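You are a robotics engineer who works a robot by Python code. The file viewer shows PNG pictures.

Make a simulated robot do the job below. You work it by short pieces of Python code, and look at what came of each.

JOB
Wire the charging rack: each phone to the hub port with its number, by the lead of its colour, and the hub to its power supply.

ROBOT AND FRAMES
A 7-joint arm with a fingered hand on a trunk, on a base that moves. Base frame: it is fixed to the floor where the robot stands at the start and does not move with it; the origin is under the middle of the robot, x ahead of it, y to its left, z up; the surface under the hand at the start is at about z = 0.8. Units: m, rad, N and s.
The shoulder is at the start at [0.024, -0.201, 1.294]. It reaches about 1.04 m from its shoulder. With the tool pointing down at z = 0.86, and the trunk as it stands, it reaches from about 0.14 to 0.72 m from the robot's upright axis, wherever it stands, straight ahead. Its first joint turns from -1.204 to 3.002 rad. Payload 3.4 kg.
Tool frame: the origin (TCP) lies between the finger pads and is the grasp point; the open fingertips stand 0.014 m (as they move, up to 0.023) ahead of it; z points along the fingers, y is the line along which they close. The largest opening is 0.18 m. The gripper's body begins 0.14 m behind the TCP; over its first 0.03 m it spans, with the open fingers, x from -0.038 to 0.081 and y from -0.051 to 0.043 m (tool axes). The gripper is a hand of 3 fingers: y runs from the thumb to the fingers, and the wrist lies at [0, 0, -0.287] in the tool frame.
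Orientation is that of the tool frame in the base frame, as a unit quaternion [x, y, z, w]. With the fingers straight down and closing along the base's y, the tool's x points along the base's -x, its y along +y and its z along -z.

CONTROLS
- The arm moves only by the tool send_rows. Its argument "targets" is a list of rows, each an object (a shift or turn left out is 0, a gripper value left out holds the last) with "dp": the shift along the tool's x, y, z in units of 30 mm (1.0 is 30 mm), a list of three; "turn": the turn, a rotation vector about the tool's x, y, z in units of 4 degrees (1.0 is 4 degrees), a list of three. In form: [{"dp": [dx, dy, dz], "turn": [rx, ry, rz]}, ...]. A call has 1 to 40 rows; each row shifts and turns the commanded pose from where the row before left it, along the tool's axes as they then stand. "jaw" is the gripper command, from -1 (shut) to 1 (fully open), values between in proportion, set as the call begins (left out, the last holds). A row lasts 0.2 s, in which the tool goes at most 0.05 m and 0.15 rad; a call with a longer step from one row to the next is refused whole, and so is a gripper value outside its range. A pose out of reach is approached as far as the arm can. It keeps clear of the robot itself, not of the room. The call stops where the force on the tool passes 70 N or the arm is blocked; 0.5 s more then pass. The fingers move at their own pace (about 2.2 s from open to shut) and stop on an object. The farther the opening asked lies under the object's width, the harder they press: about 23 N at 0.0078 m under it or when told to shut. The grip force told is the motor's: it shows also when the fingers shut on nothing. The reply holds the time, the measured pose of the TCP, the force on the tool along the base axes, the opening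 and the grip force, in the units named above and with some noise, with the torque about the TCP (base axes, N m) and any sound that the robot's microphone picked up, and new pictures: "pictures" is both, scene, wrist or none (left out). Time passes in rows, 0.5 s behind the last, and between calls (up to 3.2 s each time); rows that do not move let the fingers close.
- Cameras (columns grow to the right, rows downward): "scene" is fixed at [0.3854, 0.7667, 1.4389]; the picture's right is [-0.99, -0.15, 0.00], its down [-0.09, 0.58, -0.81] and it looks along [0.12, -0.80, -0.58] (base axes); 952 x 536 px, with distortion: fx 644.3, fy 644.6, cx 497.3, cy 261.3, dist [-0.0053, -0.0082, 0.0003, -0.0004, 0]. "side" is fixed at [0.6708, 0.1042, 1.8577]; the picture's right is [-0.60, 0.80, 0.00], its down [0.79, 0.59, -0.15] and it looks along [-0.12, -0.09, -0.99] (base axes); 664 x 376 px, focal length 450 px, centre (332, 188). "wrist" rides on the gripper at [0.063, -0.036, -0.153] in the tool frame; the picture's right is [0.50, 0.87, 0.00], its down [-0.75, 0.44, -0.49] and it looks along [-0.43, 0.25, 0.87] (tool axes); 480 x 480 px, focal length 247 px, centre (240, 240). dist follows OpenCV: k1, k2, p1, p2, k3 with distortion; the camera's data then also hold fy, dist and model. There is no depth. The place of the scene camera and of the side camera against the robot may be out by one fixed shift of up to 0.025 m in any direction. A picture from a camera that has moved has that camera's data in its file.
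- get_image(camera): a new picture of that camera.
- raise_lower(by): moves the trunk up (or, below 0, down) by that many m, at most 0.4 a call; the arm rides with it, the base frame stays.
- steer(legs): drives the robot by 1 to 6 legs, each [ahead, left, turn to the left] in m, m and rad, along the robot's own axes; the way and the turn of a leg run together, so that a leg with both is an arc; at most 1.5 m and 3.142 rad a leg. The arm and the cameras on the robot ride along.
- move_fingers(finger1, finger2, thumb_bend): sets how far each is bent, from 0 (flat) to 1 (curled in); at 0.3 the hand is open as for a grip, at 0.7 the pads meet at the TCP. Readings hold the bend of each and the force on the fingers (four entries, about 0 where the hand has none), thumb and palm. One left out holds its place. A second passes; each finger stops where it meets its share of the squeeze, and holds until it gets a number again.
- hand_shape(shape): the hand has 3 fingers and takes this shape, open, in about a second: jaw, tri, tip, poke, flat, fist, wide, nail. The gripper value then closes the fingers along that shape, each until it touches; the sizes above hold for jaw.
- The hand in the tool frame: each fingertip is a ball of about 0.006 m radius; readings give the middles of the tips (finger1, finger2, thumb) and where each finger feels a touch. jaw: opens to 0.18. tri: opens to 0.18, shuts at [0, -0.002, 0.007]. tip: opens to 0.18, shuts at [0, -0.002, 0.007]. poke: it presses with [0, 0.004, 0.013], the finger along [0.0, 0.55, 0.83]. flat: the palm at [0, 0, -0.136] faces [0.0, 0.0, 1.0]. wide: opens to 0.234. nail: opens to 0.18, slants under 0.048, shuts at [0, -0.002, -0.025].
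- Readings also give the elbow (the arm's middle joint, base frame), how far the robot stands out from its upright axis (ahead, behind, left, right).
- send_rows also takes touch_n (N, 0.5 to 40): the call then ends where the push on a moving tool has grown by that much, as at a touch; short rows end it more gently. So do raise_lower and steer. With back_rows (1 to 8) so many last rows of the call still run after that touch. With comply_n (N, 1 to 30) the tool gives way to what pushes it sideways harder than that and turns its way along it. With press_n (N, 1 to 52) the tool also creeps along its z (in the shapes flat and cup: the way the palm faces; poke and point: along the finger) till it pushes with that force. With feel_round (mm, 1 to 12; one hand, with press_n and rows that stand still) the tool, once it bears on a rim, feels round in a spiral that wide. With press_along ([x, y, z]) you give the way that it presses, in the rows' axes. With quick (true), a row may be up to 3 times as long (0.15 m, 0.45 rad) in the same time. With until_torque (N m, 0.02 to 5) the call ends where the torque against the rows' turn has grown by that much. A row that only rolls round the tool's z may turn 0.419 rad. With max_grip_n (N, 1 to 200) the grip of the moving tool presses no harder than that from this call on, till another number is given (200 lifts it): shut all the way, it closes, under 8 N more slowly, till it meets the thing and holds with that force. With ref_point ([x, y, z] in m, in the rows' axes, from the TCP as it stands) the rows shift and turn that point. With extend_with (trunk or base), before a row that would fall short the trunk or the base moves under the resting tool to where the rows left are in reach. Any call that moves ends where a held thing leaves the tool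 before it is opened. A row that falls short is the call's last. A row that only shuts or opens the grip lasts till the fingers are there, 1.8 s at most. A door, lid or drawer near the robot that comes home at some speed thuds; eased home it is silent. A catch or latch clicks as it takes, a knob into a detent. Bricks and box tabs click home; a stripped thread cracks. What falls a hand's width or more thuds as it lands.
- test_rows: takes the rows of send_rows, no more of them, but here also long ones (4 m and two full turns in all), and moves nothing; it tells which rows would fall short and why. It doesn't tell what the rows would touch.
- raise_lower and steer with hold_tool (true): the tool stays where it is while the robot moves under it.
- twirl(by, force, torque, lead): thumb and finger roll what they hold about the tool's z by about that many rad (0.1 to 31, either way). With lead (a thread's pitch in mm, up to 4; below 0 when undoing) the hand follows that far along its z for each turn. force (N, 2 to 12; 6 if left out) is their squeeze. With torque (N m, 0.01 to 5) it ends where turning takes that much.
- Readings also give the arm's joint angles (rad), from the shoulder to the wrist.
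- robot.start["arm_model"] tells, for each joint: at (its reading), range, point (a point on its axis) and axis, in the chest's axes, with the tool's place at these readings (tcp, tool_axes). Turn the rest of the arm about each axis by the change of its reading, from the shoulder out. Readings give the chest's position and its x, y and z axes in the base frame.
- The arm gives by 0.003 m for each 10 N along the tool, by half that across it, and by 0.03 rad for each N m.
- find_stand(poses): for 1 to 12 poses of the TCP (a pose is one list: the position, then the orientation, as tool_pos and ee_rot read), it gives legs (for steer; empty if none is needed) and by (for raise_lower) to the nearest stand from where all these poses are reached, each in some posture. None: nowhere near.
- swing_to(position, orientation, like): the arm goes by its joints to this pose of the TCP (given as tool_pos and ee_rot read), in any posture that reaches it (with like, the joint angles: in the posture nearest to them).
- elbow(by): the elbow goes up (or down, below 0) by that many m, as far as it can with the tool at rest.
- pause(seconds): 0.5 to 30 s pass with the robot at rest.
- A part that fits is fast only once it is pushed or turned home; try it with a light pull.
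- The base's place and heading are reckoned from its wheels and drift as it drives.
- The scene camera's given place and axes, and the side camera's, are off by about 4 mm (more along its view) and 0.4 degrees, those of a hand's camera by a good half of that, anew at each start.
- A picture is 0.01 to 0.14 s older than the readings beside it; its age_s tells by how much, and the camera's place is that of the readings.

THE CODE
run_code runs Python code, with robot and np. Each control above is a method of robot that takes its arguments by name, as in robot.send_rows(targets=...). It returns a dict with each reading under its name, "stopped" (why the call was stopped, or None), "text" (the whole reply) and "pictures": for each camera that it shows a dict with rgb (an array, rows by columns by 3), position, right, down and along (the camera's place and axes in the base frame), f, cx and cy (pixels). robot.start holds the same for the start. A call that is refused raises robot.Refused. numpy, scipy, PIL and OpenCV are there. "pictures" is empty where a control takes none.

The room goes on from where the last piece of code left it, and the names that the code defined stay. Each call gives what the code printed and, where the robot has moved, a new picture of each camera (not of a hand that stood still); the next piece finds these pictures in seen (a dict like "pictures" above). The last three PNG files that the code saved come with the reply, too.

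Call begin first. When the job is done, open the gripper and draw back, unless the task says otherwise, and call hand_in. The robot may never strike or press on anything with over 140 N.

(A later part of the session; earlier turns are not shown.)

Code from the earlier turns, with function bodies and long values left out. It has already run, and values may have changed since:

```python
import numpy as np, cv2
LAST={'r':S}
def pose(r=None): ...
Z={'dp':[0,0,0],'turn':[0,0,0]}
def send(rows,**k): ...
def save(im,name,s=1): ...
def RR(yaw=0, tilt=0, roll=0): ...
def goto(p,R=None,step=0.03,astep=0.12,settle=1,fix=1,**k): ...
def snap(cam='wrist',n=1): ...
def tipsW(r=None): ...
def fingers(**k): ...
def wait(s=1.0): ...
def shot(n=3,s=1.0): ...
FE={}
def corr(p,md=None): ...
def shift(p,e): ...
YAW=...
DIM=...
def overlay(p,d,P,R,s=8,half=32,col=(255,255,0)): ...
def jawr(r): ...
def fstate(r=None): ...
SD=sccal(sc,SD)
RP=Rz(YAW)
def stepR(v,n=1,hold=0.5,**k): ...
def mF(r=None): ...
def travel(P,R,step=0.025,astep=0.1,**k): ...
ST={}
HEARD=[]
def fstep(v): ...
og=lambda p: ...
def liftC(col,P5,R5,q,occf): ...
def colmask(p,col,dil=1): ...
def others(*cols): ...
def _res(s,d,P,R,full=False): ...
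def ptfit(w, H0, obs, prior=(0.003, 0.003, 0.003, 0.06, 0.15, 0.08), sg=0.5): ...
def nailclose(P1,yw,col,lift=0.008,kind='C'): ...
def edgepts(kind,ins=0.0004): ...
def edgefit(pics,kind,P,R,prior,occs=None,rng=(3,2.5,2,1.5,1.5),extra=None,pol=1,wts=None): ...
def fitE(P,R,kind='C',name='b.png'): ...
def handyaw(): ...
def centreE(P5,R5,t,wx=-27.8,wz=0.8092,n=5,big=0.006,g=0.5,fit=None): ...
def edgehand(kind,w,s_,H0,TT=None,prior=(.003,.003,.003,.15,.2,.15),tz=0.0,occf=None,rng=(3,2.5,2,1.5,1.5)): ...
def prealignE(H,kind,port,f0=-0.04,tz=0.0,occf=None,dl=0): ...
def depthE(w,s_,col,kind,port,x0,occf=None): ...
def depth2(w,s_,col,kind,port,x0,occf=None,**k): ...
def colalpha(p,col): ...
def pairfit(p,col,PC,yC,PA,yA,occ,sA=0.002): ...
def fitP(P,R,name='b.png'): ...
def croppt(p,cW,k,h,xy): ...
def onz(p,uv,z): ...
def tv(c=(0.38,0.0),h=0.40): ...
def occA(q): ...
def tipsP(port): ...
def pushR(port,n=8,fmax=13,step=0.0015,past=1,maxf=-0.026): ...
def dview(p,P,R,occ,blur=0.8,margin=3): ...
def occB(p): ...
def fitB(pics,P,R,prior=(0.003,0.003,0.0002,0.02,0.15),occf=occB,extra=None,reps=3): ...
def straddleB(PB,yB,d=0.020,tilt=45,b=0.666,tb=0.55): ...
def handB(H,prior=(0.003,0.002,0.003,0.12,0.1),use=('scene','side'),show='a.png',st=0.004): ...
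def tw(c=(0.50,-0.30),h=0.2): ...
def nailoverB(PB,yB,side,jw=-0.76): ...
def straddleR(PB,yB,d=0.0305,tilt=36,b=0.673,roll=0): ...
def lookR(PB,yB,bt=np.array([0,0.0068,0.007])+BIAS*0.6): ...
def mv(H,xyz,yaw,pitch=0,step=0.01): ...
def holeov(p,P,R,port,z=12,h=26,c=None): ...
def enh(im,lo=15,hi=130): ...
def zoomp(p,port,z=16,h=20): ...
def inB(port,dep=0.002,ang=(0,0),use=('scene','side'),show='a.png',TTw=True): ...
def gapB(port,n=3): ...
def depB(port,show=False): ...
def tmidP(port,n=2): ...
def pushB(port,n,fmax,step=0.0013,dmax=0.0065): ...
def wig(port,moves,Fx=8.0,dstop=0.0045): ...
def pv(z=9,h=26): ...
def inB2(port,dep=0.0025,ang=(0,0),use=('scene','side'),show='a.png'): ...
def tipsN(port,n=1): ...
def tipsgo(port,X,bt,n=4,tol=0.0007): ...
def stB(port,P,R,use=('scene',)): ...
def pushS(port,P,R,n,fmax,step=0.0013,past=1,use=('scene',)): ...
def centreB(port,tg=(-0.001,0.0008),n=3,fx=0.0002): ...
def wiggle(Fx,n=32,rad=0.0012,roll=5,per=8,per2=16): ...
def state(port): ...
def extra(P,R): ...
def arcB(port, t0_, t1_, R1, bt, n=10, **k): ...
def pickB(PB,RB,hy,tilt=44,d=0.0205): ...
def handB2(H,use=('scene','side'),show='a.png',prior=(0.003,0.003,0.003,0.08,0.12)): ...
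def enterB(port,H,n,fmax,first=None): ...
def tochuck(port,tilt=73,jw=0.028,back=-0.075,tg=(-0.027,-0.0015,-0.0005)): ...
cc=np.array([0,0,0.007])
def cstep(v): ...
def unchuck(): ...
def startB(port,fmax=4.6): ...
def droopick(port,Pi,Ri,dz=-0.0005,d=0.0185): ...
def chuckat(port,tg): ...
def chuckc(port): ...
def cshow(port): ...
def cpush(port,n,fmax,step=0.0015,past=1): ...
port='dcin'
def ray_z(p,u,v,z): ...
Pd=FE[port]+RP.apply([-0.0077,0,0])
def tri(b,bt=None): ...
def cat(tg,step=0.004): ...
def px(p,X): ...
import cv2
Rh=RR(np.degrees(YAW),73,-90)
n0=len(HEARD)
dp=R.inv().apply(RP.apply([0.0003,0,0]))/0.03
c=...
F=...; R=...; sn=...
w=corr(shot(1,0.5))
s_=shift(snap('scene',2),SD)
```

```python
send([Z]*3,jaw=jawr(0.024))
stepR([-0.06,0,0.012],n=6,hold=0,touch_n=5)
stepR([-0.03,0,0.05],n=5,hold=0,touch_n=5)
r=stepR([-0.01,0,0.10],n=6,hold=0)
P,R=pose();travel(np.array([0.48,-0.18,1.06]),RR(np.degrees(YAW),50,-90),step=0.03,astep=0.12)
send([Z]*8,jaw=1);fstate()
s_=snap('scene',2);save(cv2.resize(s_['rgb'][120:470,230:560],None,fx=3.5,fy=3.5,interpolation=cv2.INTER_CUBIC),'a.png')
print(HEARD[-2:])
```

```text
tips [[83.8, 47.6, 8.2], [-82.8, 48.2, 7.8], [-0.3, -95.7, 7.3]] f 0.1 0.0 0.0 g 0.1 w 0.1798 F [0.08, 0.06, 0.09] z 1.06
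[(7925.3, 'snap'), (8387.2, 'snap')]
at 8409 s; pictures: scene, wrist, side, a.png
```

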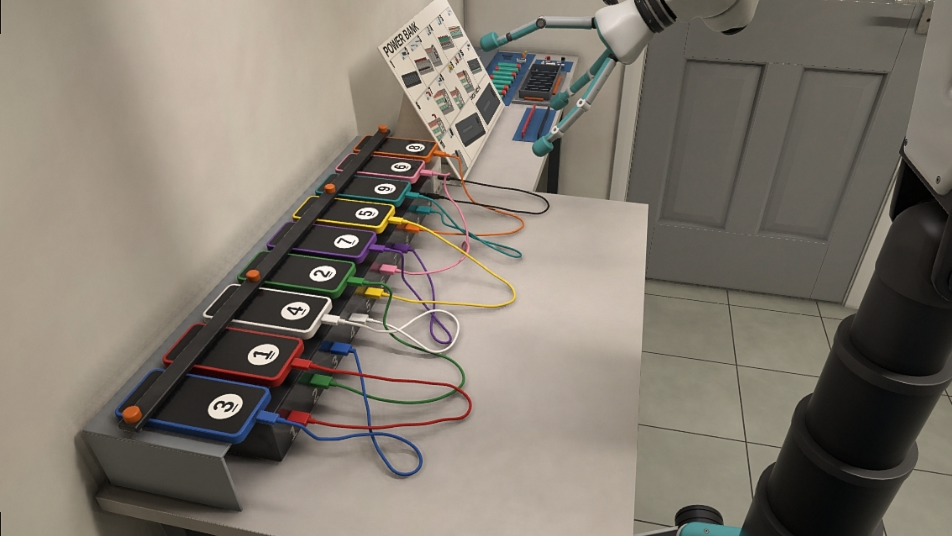

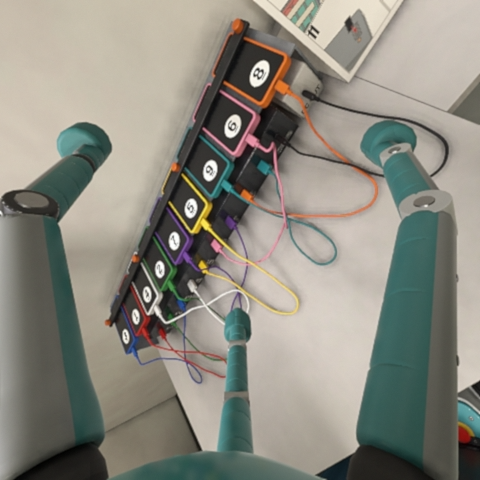

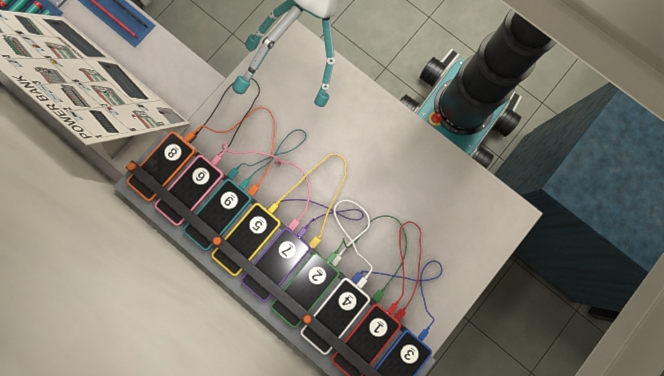

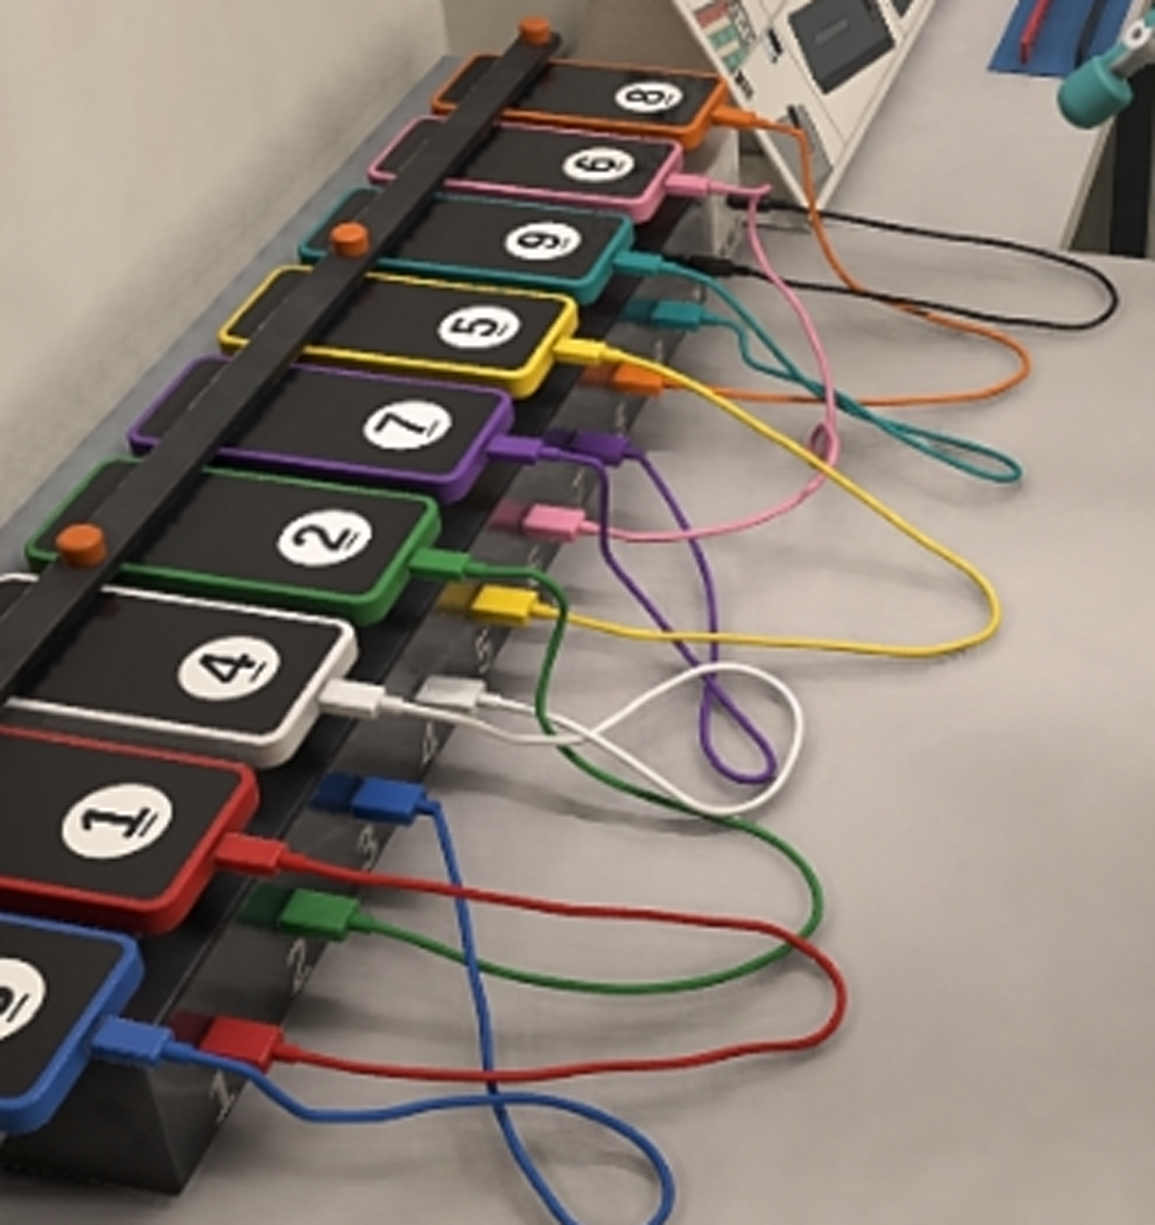

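Request:
hand_in()

```text
Handed in.
```

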